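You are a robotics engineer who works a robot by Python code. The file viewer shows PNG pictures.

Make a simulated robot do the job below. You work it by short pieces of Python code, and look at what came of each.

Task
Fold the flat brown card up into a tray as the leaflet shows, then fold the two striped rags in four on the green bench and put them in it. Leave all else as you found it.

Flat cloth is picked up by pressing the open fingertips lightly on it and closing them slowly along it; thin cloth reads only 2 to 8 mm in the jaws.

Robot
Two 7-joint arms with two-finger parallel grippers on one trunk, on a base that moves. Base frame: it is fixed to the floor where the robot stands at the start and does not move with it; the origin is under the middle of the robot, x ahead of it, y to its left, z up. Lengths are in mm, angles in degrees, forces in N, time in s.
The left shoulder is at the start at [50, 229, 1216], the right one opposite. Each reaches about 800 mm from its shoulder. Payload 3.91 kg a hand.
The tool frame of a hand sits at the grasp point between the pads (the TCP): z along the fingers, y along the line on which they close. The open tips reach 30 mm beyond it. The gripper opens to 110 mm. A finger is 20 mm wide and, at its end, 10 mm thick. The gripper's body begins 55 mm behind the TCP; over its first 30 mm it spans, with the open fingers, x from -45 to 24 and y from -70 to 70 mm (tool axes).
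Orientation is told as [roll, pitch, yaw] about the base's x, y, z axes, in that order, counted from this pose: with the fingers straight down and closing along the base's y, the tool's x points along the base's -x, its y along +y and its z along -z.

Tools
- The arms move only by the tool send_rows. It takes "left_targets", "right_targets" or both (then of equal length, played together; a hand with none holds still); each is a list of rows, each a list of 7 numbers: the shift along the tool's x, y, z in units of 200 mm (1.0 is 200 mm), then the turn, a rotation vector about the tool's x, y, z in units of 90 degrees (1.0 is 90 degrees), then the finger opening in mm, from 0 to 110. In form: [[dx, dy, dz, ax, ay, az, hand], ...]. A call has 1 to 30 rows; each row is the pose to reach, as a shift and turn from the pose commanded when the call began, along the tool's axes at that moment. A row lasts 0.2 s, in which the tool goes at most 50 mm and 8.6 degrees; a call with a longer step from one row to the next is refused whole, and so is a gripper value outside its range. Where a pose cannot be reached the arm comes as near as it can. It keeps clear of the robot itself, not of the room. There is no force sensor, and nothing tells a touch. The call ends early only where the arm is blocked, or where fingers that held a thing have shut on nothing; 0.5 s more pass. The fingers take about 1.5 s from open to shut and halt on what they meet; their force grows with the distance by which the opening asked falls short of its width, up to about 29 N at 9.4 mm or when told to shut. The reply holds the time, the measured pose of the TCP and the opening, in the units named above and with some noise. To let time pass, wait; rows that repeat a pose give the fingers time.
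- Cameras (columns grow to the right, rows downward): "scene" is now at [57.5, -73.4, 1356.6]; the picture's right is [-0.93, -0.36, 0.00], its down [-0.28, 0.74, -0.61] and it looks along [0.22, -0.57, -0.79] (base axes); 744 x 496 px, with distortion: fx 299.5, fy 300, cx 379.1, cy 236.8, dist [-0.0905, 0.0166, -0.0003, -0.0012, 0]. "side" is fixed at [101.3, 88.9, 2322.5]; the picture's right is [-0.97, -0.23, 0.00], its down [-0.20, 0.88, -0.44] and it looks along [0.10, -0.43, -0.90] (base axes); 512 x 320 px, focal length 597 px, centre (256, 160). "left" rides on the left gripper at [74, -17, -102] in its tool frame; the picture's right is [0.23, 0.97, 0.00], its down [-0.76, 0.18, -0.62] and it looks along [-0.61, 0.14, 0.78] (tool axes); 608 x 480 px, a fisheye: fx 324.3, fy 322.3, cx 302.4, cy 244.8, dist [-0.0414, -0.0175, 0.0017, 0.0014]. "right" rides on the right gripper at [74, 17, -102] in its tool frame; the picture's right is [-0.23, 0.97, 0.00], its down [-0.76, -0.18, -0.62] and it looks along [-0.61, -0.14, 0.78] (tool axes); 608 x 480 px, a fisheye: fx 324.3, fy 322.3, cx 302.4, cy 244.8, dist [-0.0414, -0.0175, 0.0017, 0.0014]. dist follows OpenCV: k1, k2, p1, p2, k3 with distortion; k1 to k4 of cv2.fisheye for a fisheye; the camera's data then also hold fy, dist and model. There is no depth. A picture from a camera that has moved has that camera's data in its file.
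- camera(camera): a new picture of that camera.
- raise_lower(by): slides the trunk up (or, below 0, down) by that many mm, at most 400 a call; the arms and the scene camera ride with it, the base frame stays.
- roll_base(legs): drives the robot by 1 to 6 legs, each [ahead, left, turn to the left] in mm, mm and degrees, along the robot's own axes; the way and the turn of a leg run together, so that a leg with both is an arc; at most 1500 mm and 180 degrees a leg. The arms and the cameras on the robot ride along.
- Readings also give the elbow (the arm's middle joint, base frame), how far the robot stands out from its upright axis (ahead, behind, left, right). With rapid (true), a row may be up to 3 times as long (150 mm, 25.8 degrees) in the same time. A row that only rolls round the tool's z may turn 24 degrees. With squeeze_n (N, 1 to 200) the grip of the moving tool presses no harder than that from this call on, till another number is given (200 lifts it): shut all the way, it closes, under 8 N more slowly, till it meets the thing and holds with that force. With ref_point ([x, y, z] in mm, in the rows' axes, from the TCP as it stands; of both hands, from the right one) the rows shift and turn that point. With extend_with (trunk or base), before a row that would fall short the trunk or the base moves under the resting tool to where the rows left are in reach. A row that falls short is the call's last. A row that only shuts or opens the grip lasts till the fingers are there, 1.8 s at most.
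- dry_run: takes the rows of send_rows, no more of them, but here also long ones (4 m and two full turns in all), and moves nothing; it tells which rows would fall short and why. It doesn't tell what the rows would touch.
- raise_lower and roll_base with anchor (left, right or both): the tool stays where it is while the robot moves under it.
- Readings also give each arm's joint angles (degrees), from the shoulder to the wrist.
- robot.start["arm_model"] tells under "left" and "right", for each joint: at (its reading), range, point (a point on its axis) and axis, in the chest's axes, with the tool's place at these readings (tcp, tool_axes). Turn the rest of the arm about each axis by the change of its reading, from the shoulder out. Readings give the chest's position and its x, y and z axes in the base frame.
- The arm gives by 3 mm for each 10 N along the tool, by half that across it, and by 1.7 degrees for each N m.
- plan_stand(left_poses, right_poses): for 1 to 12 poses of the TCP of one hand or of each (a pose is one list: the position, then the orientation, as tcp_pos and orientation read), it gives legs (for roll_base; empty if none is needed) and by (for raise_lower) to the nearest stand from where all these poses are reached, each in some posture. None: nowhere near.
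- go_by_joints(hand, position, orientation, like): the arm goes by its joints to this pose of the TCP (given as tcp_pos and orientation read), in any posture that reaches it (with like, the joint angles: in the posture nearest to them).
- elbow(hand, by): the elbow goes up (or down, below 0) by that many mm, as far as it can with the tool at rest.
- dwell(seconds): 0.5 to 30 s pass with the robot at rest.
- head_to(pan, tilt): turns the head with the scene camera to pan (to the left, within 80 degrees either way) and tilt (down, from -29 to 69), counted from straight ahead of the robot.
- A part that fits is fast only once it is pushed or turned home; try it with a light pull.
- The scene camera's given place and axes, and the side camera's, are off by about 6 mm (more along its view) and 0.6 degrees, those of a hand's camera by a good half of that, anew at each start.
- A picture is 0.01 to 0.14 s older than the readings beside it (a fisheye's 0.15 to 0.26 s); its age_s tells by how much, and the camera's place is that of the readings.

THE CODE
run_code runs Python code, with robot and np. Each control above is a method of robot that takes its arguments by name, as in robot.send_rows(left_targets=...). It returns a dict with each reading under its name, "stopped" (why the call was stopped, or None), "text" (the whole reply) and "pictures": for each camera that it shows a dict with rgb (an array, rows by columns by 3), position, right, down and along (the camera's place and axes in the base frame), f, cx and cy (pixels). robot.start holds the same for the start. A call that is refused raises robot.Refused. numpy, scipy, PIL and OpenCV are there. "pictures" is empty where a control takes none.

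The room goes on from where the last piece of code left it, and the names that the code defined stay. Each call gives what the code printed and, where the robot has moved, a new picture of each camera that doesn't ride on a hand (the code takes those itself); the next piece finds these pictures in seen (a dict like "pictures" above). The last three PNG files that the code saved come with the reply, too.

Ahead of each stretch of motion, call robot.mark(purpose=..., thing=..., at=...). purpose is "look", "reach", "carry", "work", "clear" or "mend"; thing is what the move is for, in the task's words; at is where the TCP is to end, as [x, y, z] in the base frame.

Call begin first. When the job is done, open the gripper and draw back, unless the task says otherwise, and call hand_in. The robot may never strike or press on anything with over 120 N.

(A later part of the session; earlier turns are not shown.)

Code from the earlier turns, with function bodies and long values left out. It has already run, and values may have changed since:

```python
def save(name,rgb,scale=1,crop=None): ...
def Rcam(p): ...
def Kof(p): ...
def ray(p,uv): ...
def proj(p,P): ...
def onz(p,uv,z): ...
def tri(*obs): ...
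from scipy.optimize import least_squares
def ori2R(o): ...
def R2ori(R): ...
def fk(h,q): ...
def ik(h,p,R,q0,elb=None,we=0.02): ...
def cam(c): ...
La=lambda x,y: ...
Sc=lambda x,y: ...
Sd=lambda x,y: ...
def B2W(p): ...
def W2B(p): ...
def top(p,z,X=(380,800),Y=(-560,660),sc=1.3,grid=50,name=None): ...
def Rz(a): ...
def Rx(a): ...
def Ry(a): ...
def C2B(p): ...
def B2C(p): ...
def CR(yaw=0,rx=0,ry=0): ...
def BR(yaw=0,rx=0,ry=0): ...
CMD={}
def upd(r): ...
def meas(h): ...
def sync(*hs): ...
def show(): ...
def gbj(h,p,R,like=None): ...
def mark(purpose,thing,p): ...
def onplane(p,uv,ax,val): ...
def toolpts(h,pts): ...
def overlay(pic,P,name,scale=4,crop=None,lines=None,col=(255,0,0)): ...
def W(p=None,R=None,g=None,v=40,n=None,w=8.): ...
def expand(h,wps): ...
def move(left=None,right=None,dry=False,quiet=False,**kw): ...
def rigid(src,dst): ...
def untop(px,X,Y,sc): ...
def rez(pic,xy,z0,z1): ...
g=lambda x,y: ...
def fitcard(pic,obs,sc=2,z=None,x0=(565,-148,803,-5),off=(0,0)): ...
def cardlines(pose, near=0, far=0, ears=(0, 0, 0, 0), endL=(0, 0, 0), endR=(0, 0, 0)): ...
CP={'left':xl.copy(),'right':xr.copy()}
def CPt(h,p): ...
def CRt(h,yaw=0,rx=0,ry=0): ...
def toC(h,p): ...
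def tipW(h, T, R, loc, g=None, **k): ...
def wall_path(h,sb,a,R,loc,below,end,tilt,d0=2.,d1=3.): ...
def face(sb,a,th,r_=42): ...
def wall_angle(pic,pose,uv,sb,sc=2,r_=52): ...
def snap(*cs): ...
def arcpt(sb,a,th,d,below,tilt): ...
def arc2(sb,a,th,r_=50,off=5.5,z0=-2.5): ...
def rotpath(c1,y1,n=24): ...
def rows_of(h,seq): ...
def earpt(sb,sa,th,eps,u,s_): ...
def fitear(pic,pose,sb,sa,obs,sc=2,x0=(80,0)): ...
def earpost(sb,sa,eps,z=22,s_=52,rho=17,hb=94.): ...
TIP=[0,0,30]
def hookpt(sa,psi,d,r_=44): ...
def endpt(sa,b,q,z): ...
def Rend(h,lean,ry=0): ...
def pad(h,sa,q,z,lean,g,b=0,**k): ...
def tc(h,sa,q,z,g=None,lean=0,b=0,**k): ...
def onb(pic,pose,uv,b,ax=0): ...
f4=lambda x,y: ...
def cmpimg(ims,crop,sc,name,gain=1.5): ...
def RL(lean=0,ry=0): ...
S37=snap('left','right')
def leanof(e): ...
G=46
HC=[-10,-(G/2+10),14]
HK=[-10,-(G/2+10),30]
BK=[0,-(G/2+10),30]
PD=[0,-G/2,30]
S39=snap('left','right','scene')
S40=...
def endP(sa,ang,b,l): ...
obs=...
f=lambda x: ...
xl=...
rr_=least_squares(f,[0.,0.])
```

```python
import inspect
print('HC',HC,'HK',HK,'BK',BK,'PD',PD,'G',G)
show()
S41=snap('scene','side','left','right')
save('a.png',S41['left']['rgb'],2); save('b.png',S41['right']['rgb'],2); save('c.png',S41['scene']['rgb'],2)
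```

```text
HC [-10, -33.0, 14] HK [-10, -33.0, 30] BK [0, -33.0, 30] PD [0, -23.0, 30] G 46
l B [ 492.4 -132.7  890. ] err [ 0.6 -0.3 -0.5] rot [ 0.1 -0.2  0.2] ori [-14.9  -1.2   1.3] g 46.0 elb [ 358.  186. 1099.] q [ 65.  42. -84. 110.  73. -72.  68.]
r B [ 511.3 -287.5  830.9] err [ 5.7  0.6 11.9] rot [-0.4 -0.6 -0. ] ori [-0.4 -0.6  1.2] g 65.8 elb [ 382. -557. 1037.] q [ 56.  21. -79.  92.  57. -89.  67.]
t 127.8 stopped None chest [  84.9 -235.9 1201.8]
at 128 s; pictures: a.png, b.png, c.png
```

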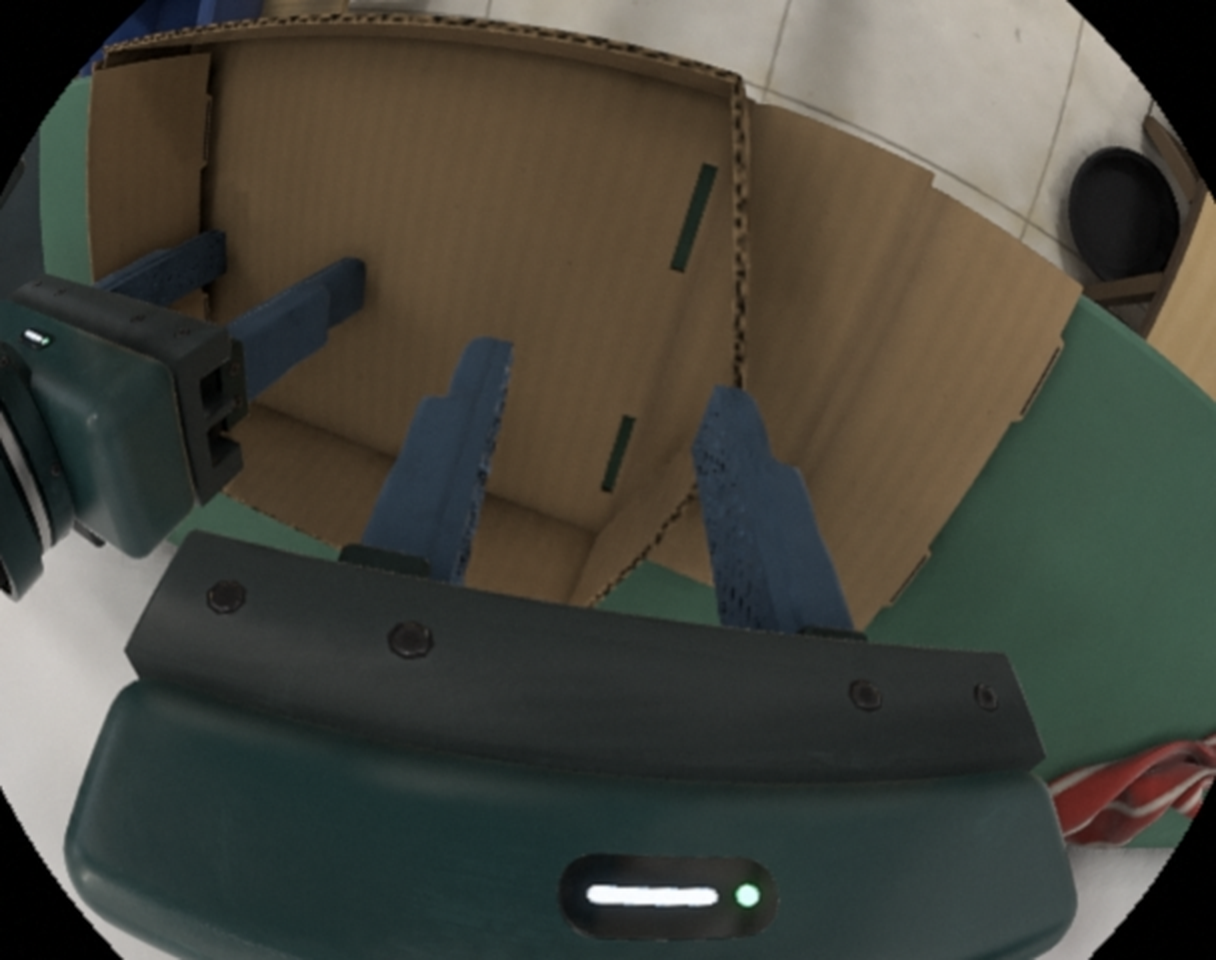

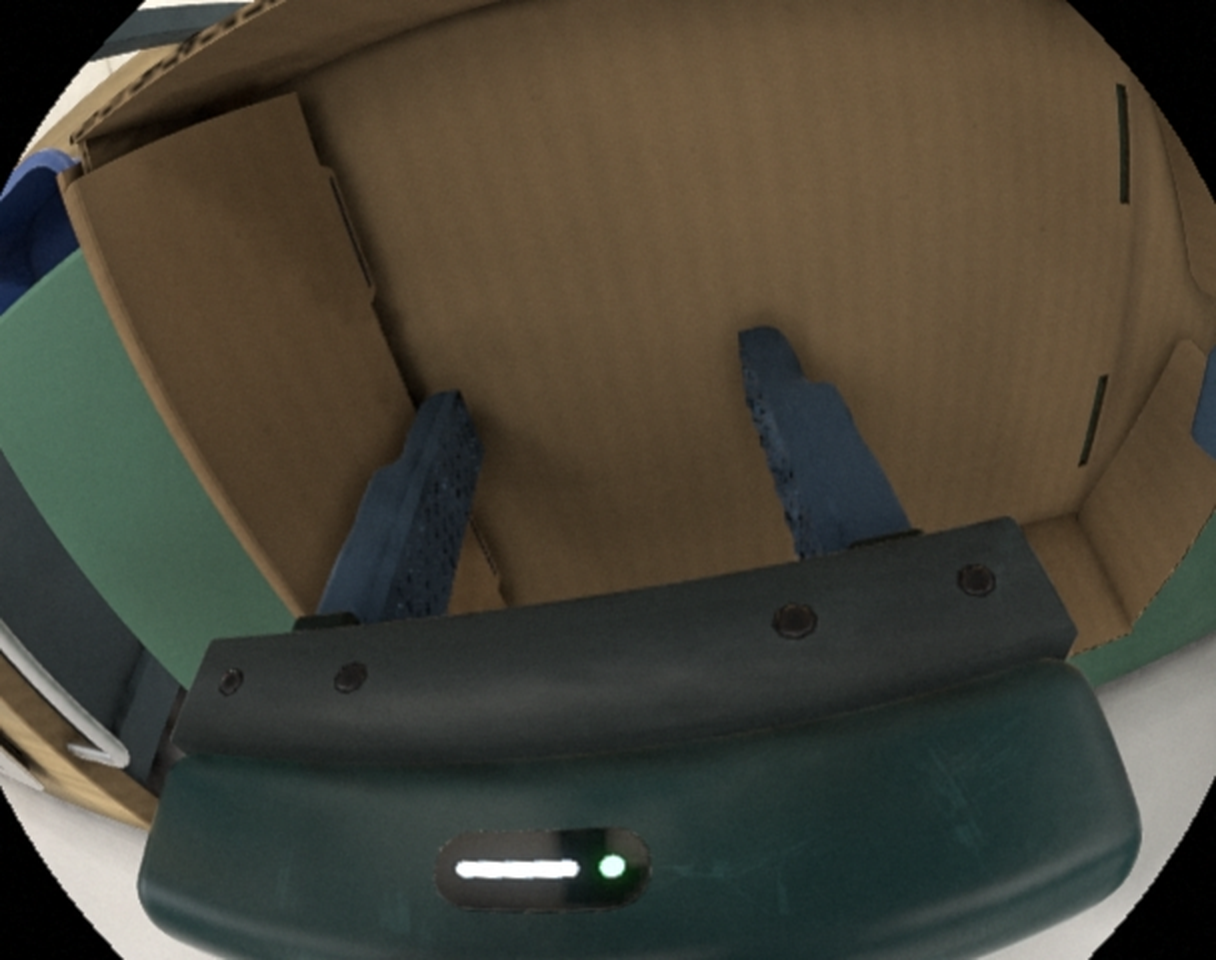

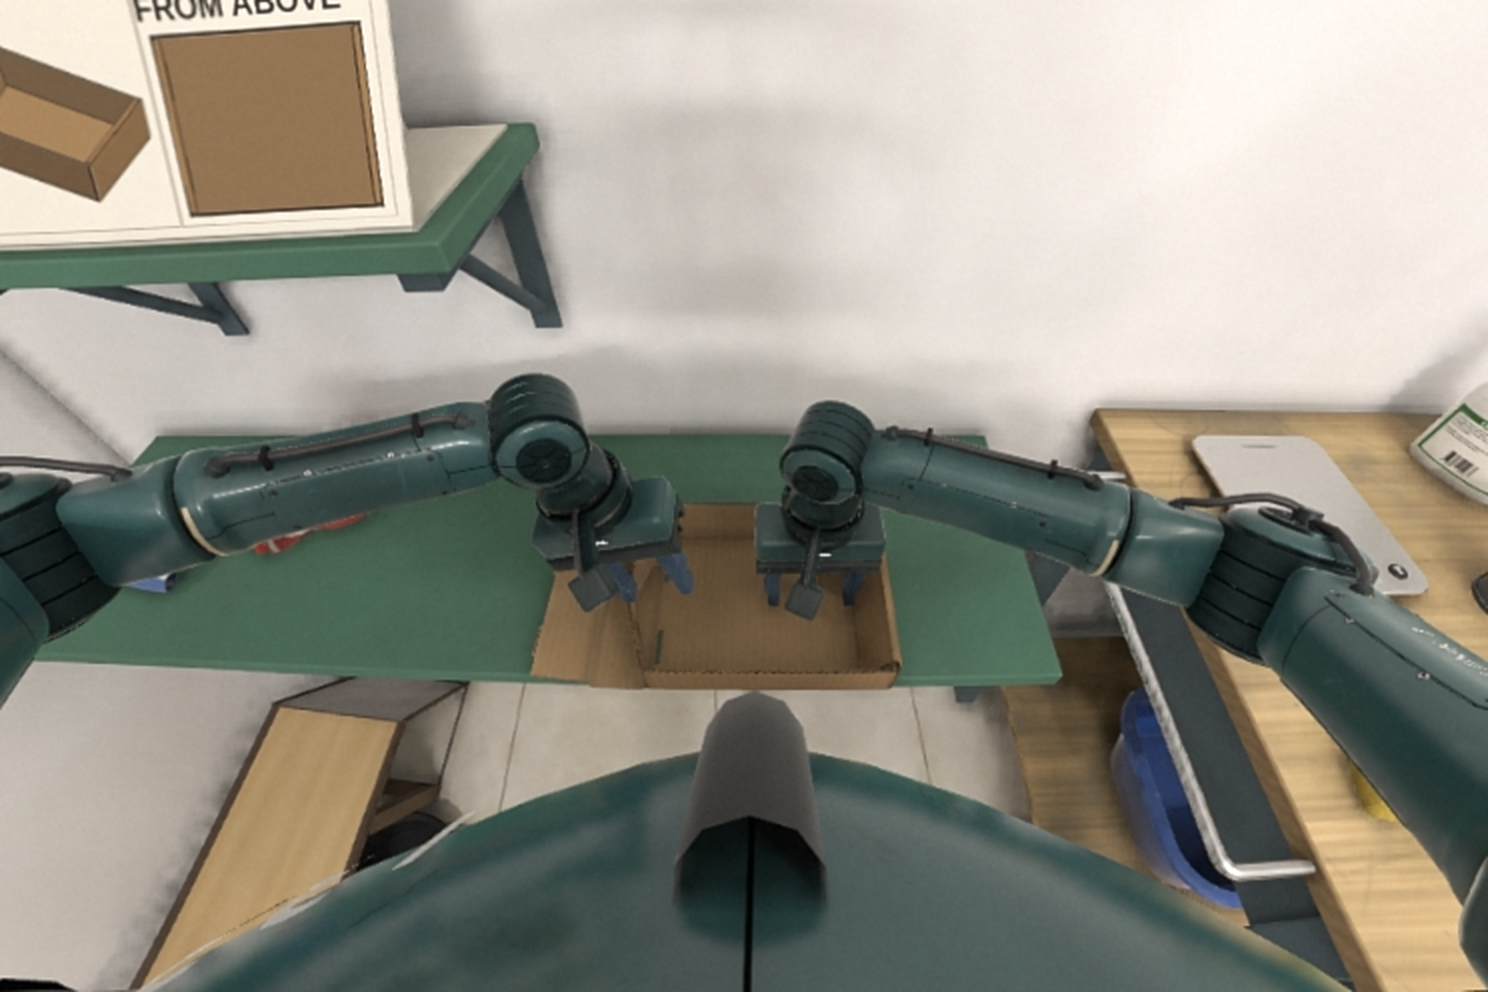

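```python
for n in range(30,42):
    S=globals()['S%d'%n]; print(n,{k:(W2B(v['position']).round().tolist()) for k,v in S.items()})
def mont(name,items,cols=2,scale=1):
    ims=[np.asarray(i).astype(np.uint8) for i in items]
    while len(ims)%cols: ims.append(np.zeros_like(ims[0]))
    M=np.vstack([np.hstack(ims[i:i+cols]) for i in range(0,len(ims),cols)]); save(name,M,scale)
mont('a.png',[globals()['S%d'%n]['left']['rgb'] for n in (33,34,35,36,37,38) if 'left' in globals()['S%d'%n]],3,1)
mont('b.png',[globals()['S%d'%n]['right']['rgb'] for n in (33,34,35,36,37,38,39,40,41) if 'right' in globals()['S%d'%n]],3,1)
```

```text
30 {'left': [432.0, -200.0, 939.0], 'right': [425.0, -322.0, 972.0]}
31 {'left': [432.0, -200.0, 939.0], 'right': [425.0, -328.0, 962.0]}
32 {'left': [432.0, -200.0, 939.0], 'right': [425.0, -331.0, 963.0]}
33 {'left': [432.0, -200.0, 939.0], 'right': [426.0, -322.0, 940.0]}
34 {'left': [432.0, -200.0, 939.0], 'right': [426.0, -331.0, 941.0]}
35 {'left': [432.0, -200.0, 940.0], 'right': [426.0, -328.0, 940.0]}
36 {'left': [432.0, -200.0, 939.0], 'right': [425.0, -307.0, 984.0]}
37 {'left': [295.0, -112.0, 965.0], 'right': [432.0, -271.0, 931.0]}
38 {'left': [546.0, -123.0, 953.0], 'right': [433.0, -271.0, 931.0]}
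39 {'left': [278.0, -72.0, 867.0], 'right': [433.0, -271.0, 931.0], 'scene': [196.0, -236.0, 1348.0]}
40 {'left': [416.0, -126.0, 992.0], 'right': [436.0, -270.0, 931.0], 'scene': [197.0, -236.0, 1349.0]}
41 {'scene': [197.0, -236.0, 1349.0], 'side': [-74.0, 113.0, 2322.0], 'left': [416.0, -126.0, 992.0], 'right': [436.0, -270.0, 931.0]}
at 128 s; pictures: a.png, b.png
```

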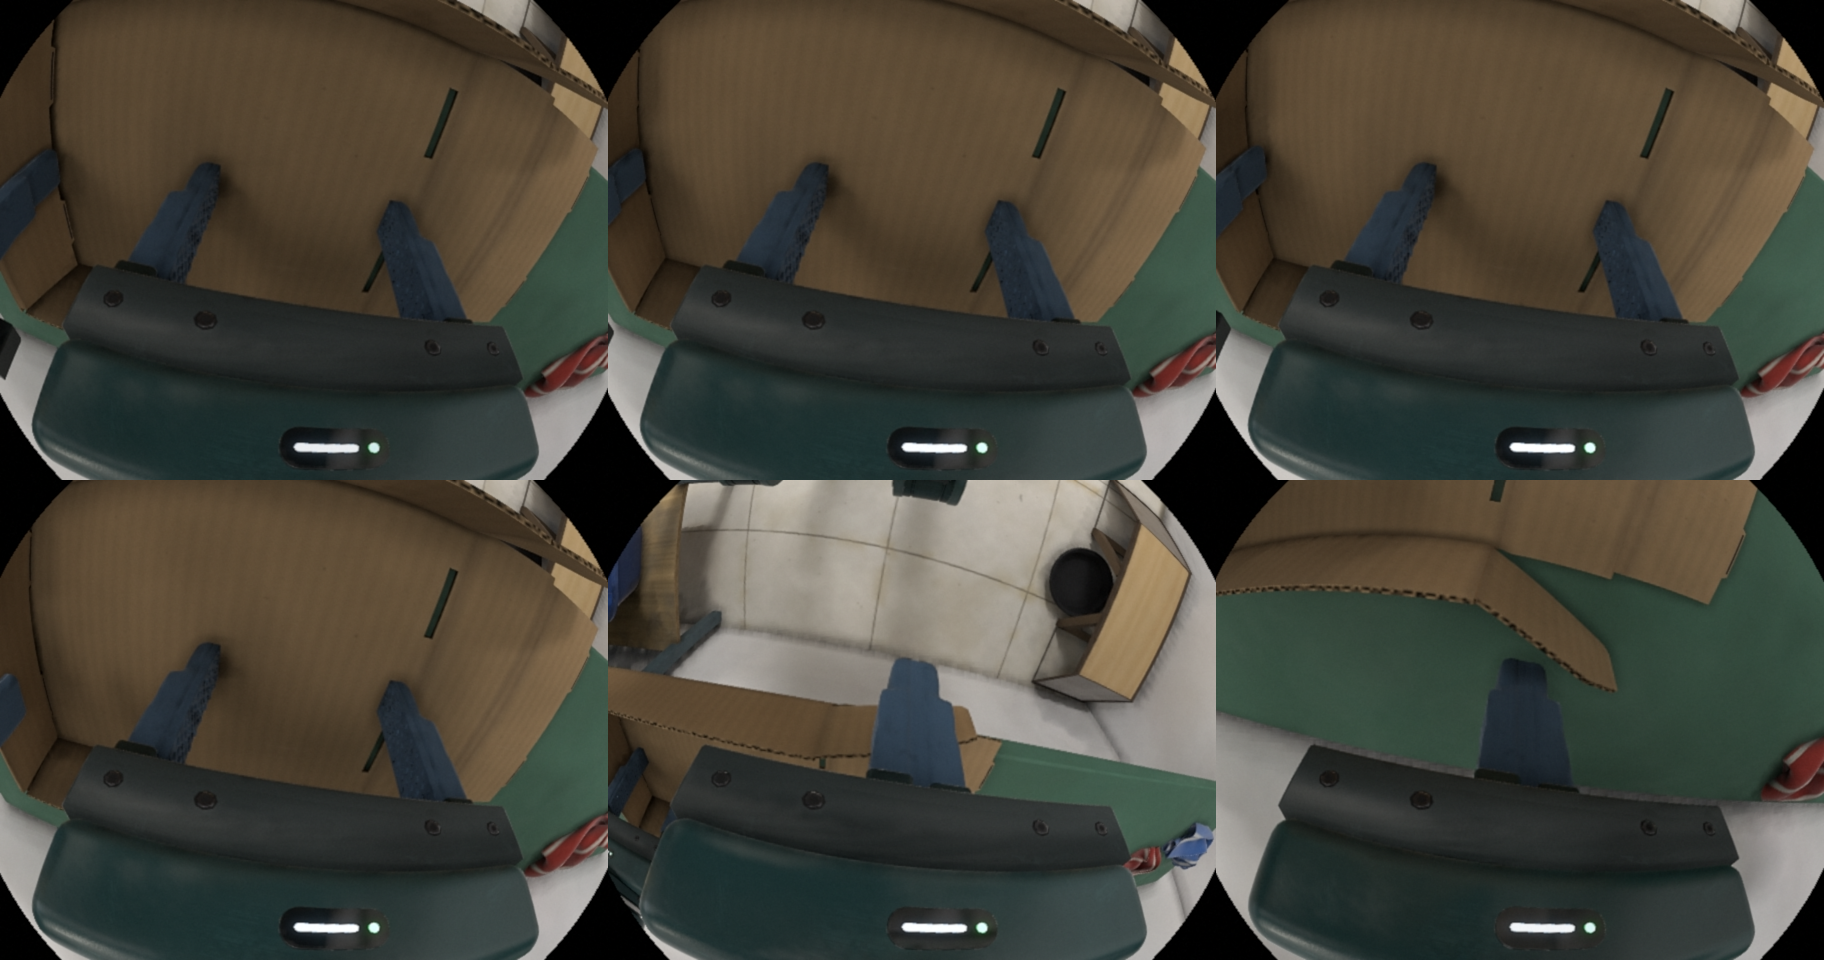

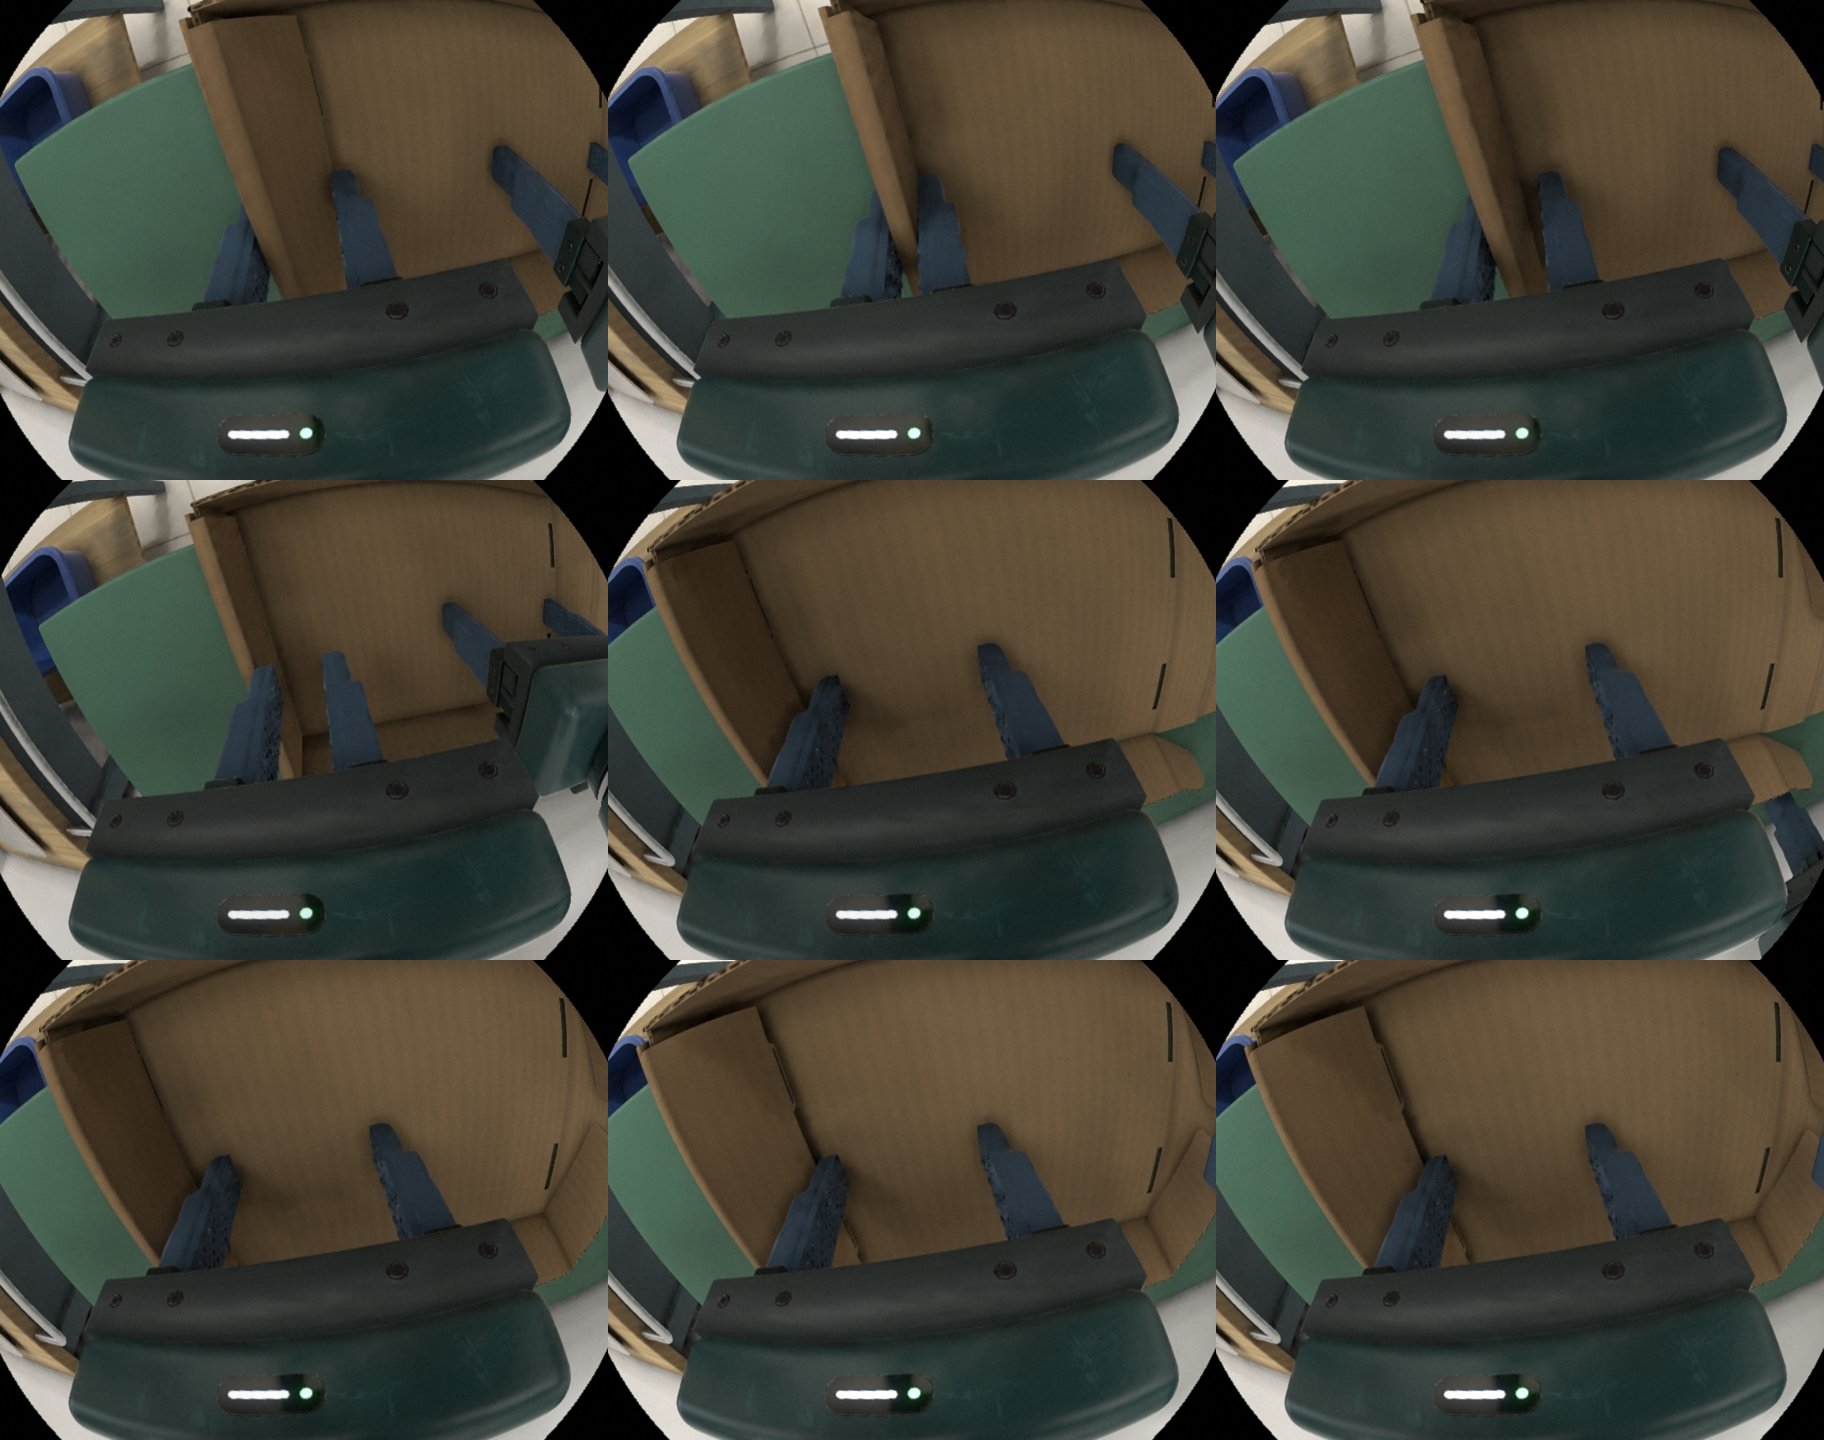

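```python
CP['left']=np.array([506,-242,807.3,0.3]); CP['right']=np.array([503,-239.5,800.8,0.3])
h='left'
print(toC(h,meas(h)[0]+meas(h)[1]@np.array(TIP)))
Rs=RL(5,12)
wp=[tipW(h,[30,108,66],RL(11,4),TIP,20,v=45),tipW(h,[100,104,62],RL(6,10),TIP,0,v=45),tipW(h,[110,100,40],Rs,TIP,0),tipW(h,[107,98,9],Rs,TIP,0,v=25),tipW(h,[91.5,98,9],Rs,TIP,0,v=6),W(n=1)]
move(left=wp,dry=True)
mark('mend','brown card: nudge it toward the front edge',wp[-2]['p'])
move(left=wp)
S42=snap('left','right','scene')
save('a.png',S42['left']['rgb'],2); save('b.png',S42['right']['rgb'],2); top(S42['scene'],803,(380,680),(-420,40),3,name='c.png')
```

```text
[-12.3 101.7  53.7]
11 rows; every row is in reach
l B [ 606.7 -140.3  846.1] err [3.5 0.7 0.6] rot [ 0.  -0.6  0.2] ori [-5.1 11.4 -0.6] g 0.0 elb [ 421.   64. 1097.] q [ 70.  17. -86.  60.  86. -83.  42.]
r B [ 510.1 -286.4  830.9] err [ 4.4  1.6 11.9] rot [-0.3 -0.4  0.6] ori [-0.3 -0.4  1.8] g 65.5 elb [ 382. -557. 1037.] q [ 56.  21. -79.  92.  58. -89.  66.]
t 130.1 stopped None chest [  85.1 -235.6 1201.4]
at 130 s; pictures: scene, side, a.png, b.png, c.png
```

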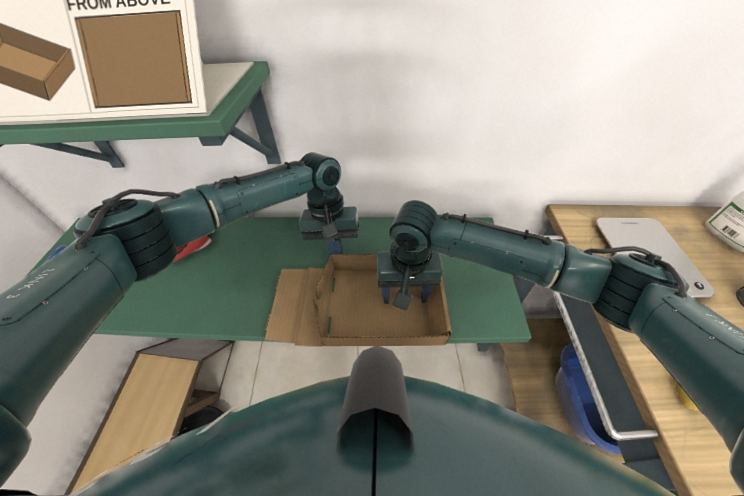

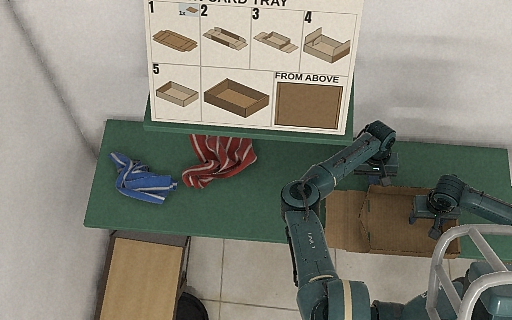

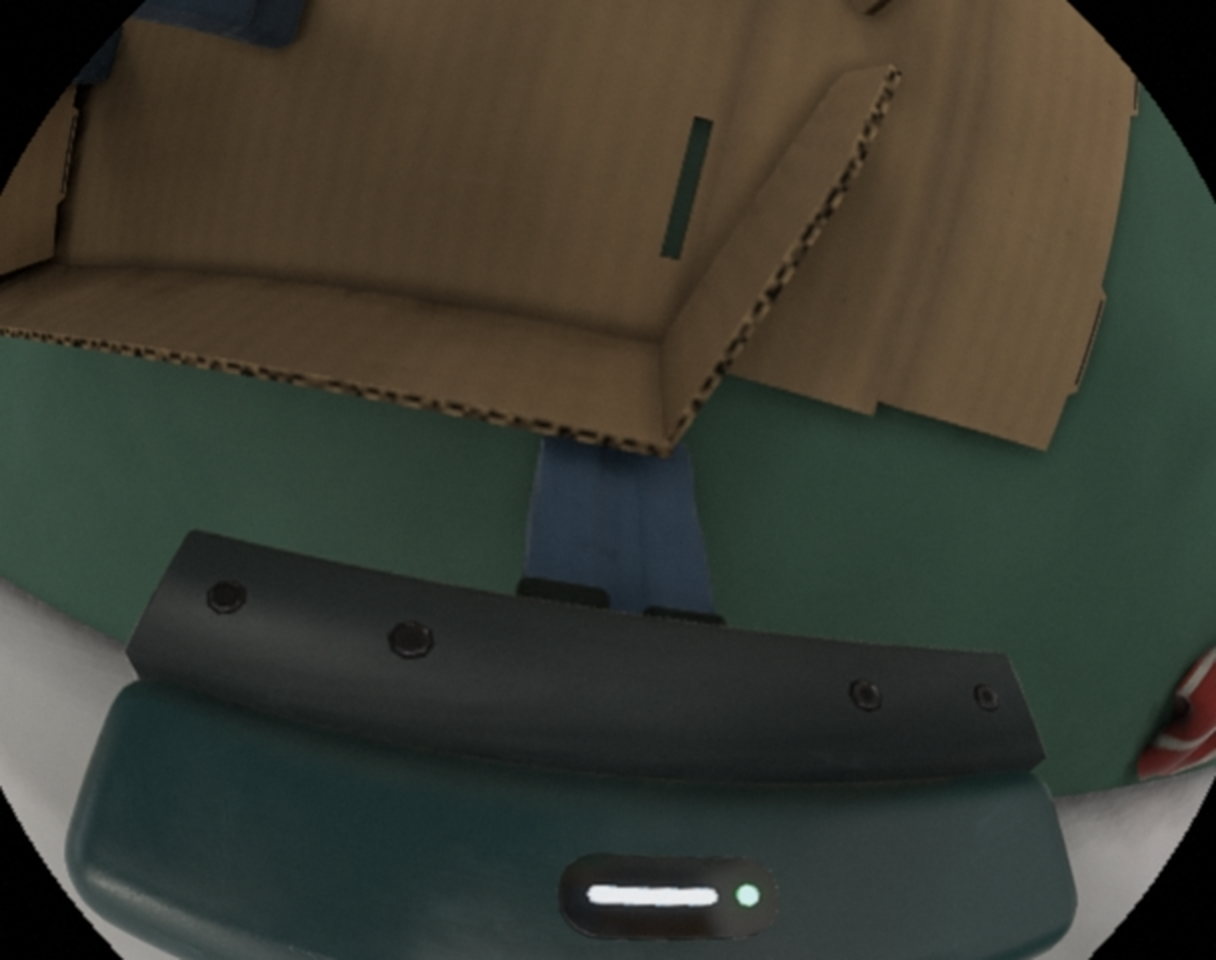

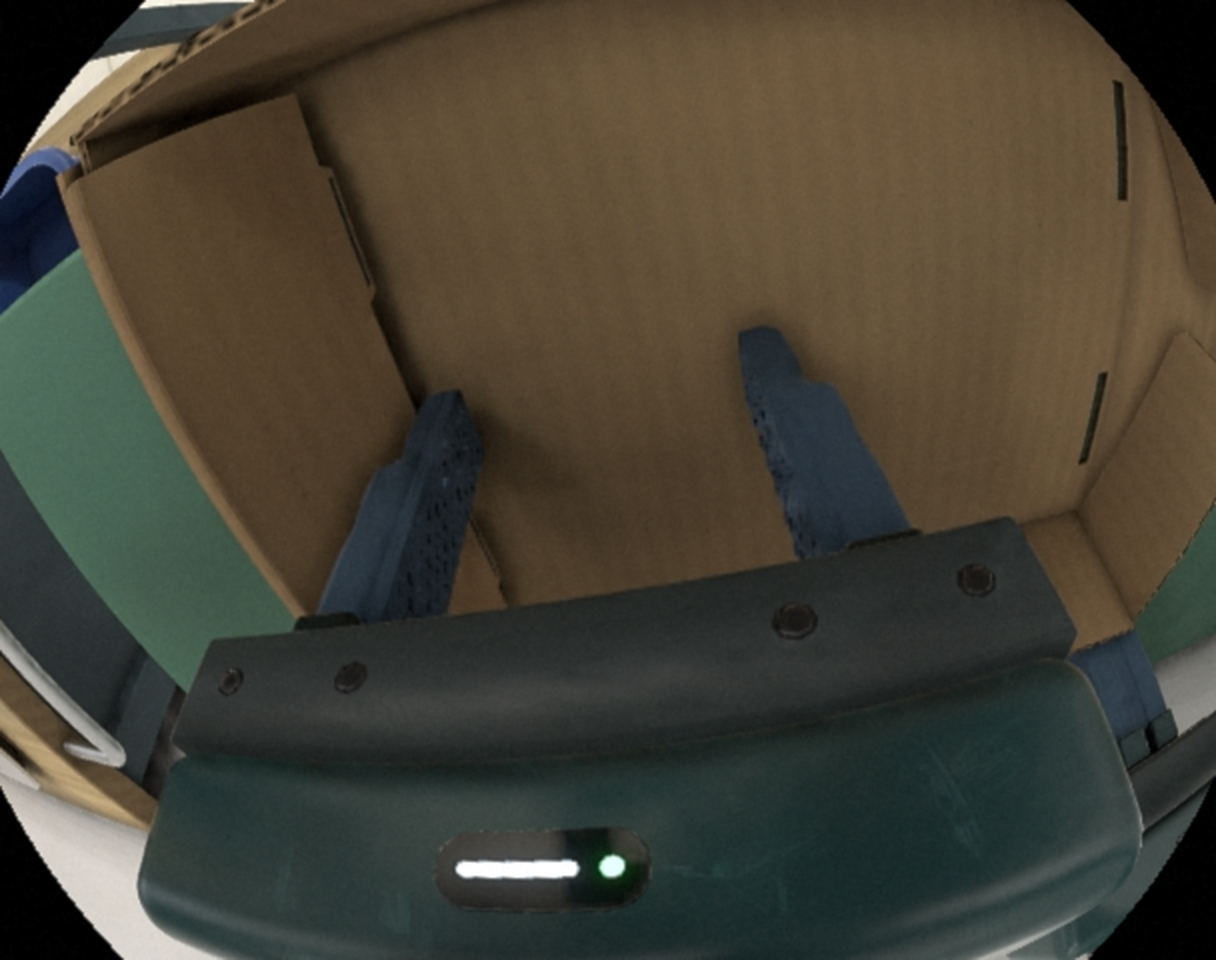

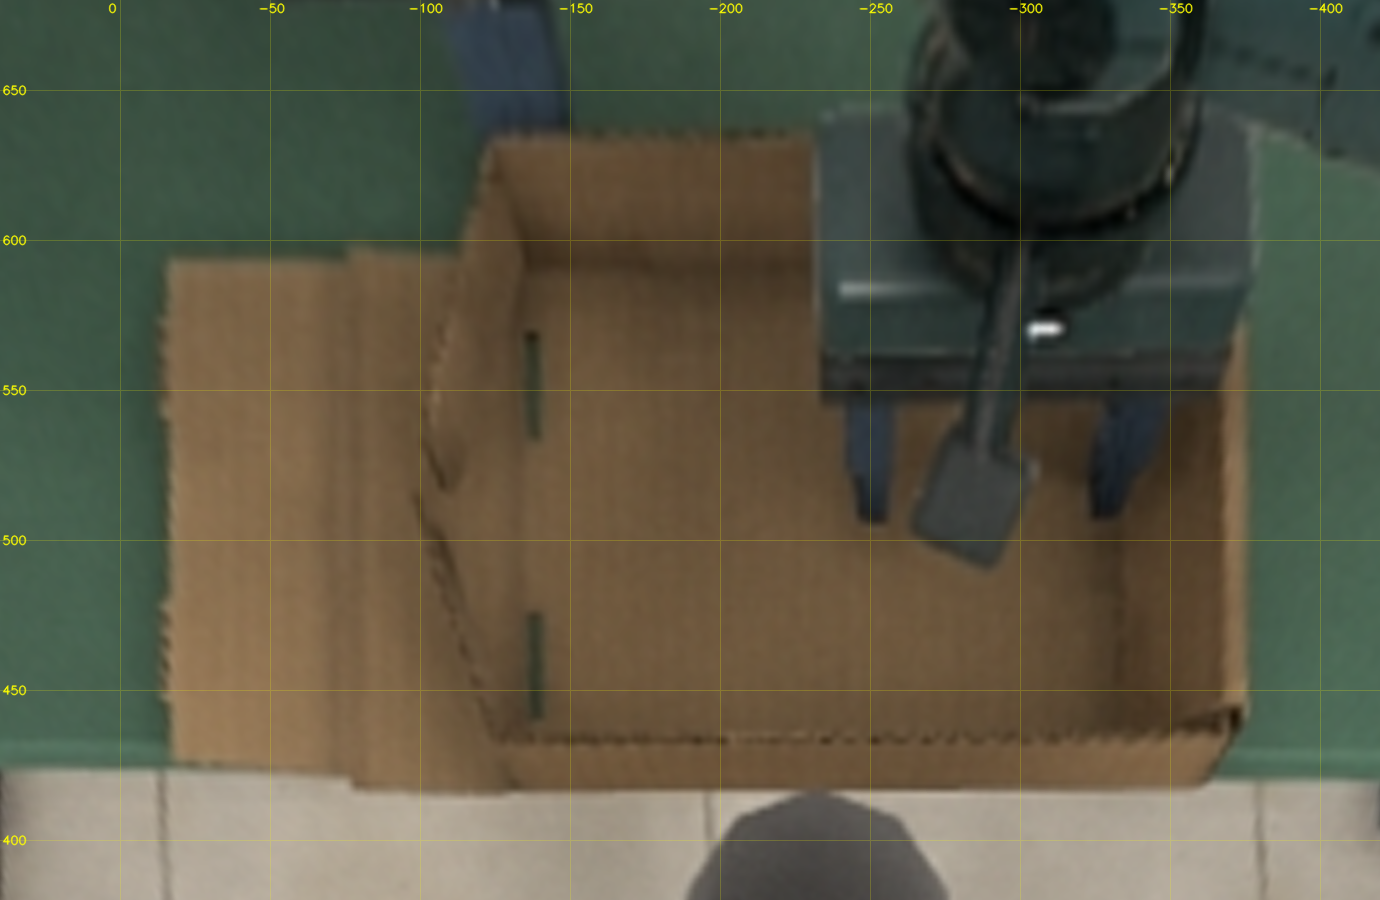

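```python
pl_,Rl_=CMD['left']; pr_,Rr_=CMD['right']
mark('mend','brown card: nudge it toward the front edge',pl_+[-5.5,0,0])
move(left=[W(pl_+[0,0,0]),W(pl_+[-2.5,0,0]),W(pl_+[-5.5,0,0]),W(n=2)],right=[W(pr_+[1,0.5,7]),W(pr_+[-0.5,0.5,8]),W(pr_+[-2.5,0.5,8]),W(pr_+[-2.5,0.5,8]),W(pr_+[-2.5,0.5,1])])
S43=snap('left','right','scene')
save('a.png',S43['left']['rgb'],2); save('b.png',S43['right']['rgb'],2)
save('c.png',np.vstack([top(S39['scene'],803,(380,610),(-420,40),2.5),top(S43['scene'],803,(380,610),(-420,40),2.5)]))
```

```text
l B [ 600.1 -140.5  845.5] err [ 2.4  0.4 -0. ] rot [ 0.  -0.3  0.1] ori [-5.1 11.7 -0.7] g 0.0 elb [ 419.   69. 1096.] q [ 69.  18. -86.  62.  86. -83.  43.]
r B [ 506.7 -285.5  831.2] err [ 3.5  2.  11.2] rot [-0.3 -0.4  0.6] ori [-0.3 -0.4  1.8] g 65.5 elb [ 381. -558. 1036.] q [ 55.  21. -79.  93.  57. -89.  67.]
t 131.4 stopped None chest [  84.7 -235.8 1201.7]
at 131 s; pictures: scene, side, a.png, b.png, c.png
```

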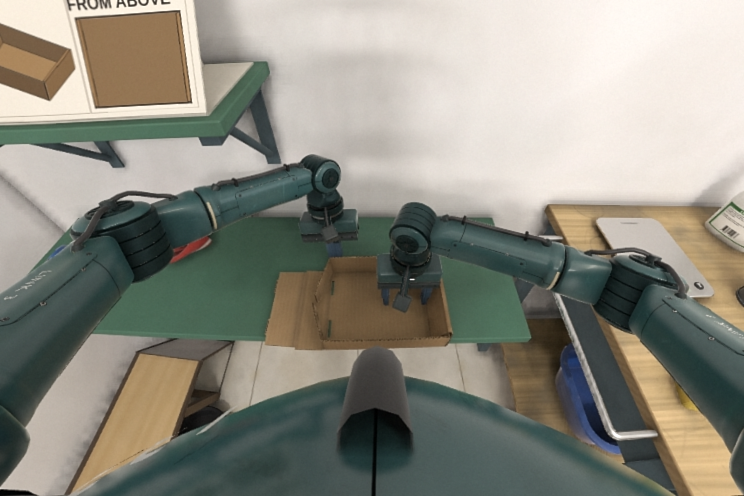

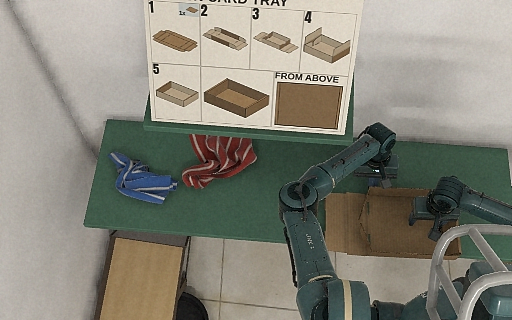

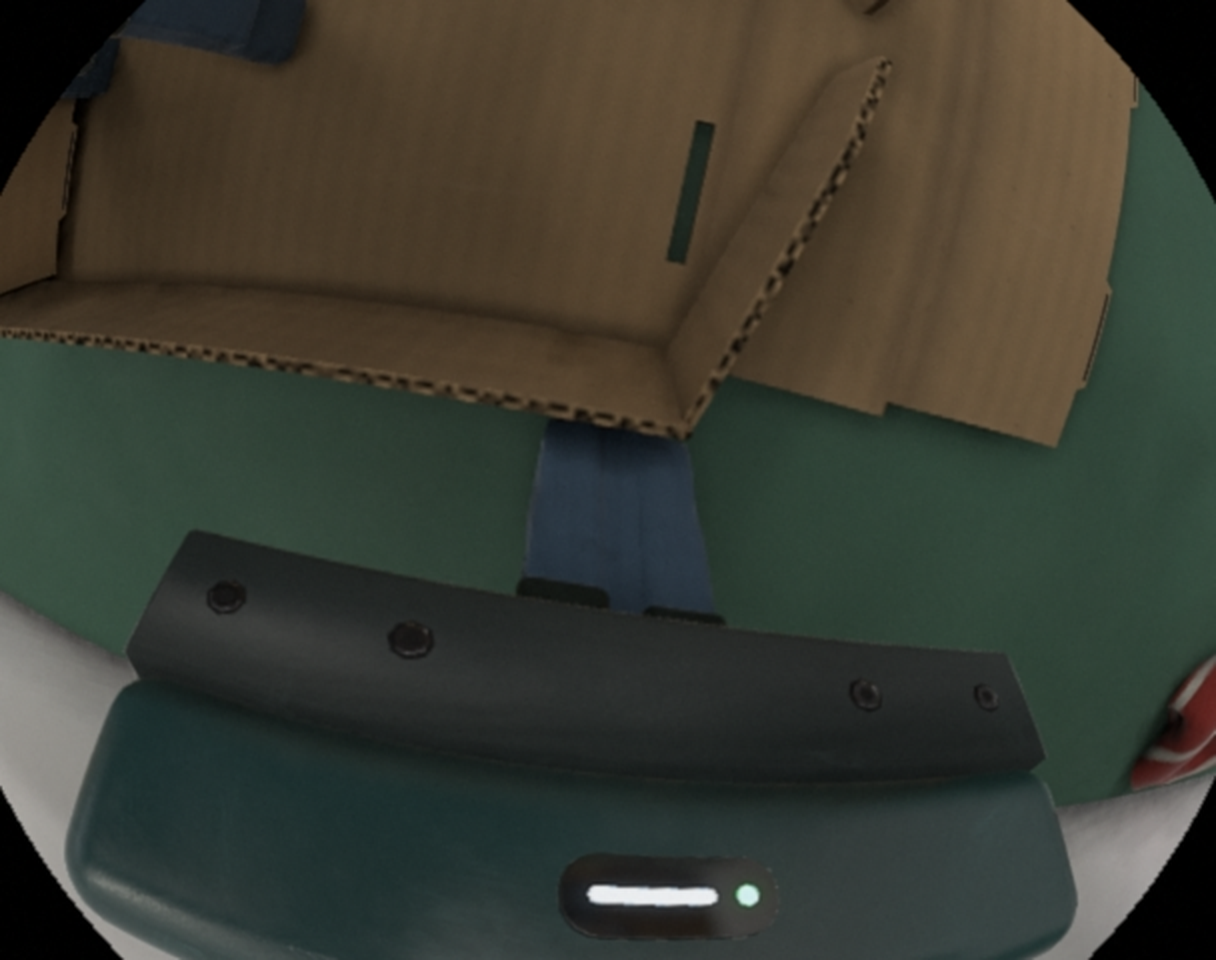

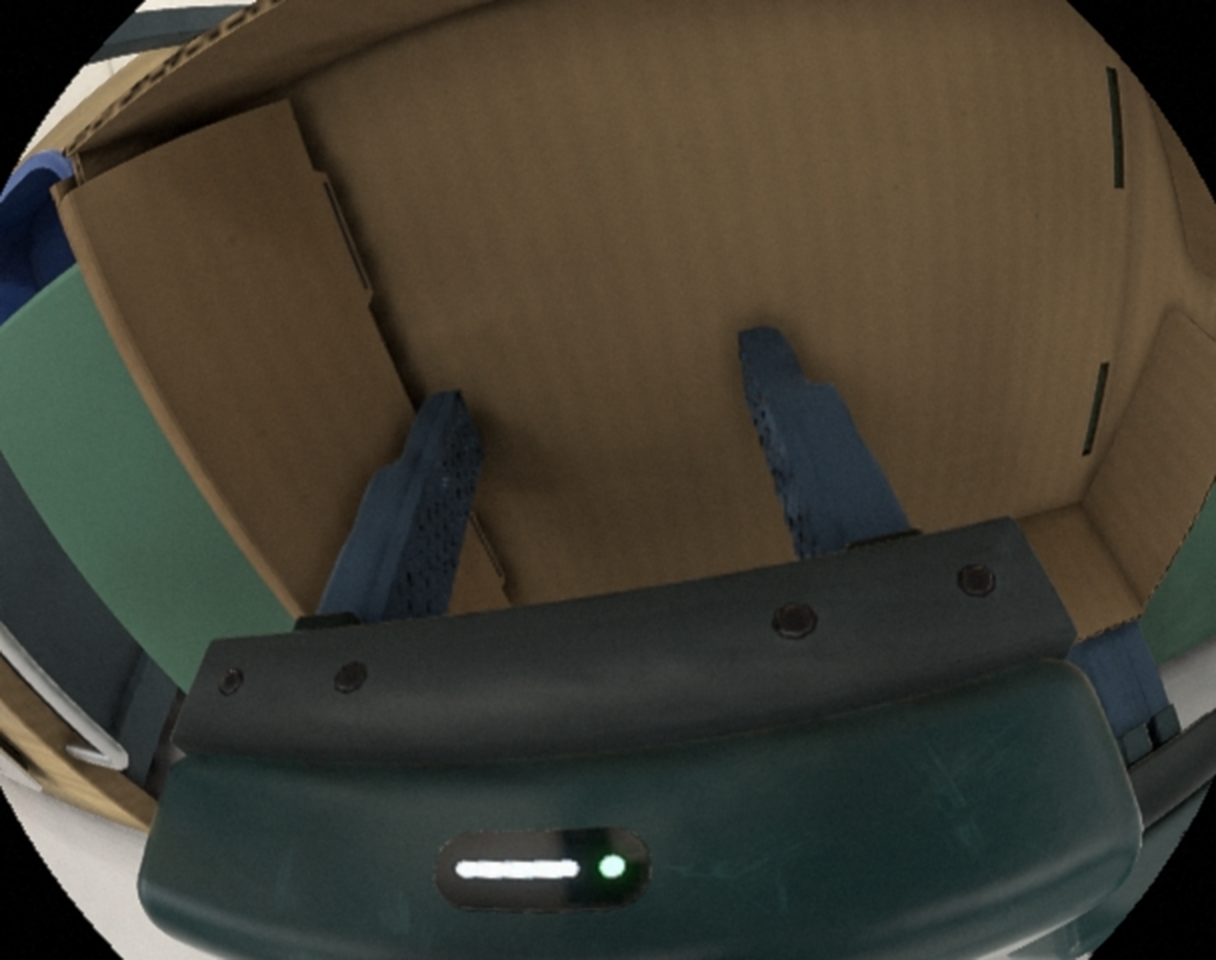

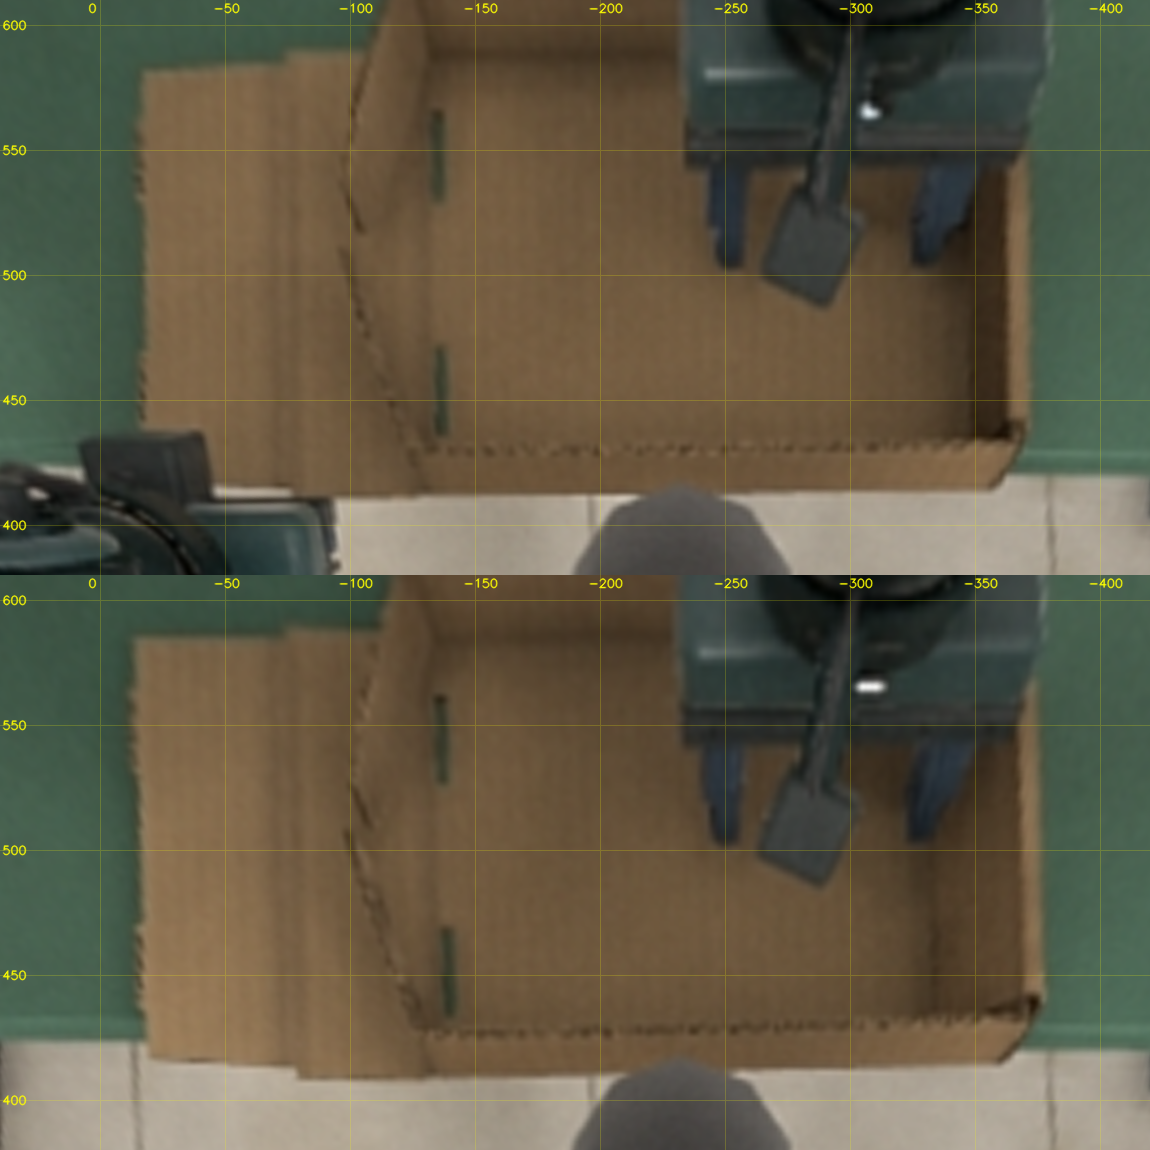

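```python
CP['left']=np.array([499.2,-240.8,807.5,2.0]); CP['right']=np.array([496.0,-239.2,800.8,2.4])
h='left'
def sweep(sb,es,z=11,hb=89):
    return [tipW(h,earpost(sb,1,e,z=z,hb=hb),RL(leanof(e)*1.1),TIP,0,v=22) for e in es]
wp=[tipW(h,[108,112,15],RL(4,8),TIP,0),tipW(h,[95,143,17],RL(2,3),TIP,0)]+sweep(1,[58],z=15)+sweep(1,[80],z=13)+sweep(1,[102,124,144,158,168])+[W(n=1)]
move(left=wp,dry=True)
mark('mend','brown card: far left ear, fold it further in',wp[-2]['p'])
move(left=wp)
S44=snap('left','right')
save('a.png',S44['left']['rgb'],2); save('b.png',S44['right']['rgb'],2)
```

```text
11 rows; every row is in reach
l B [ 558.8 -167.6  846.9] err [ 0.6 -0.1 -0.4] rot [0.2 0.  0. ] ori [-16.3   0.    2. ] g 0.0 elb [ 390.  129. 1085.] q [ 65.  30. -86.  88.  77. -67.  58.]
r B [ 506.7 -285.4  831.2] err [ 3.5  2.1 11.2] rot [-0.3 -0.4  0.5] ori [-0.3 -0.4  1.7] g 65.5 elb [ 381. -557. 1036.] q [ 55.  21. -79.  93.  57. -89.  67.]
t 133.7 stopped None chest [  84.7 -235.8 1202. ]
at 134 s; pictures: scene, side, a.png, b.png
```

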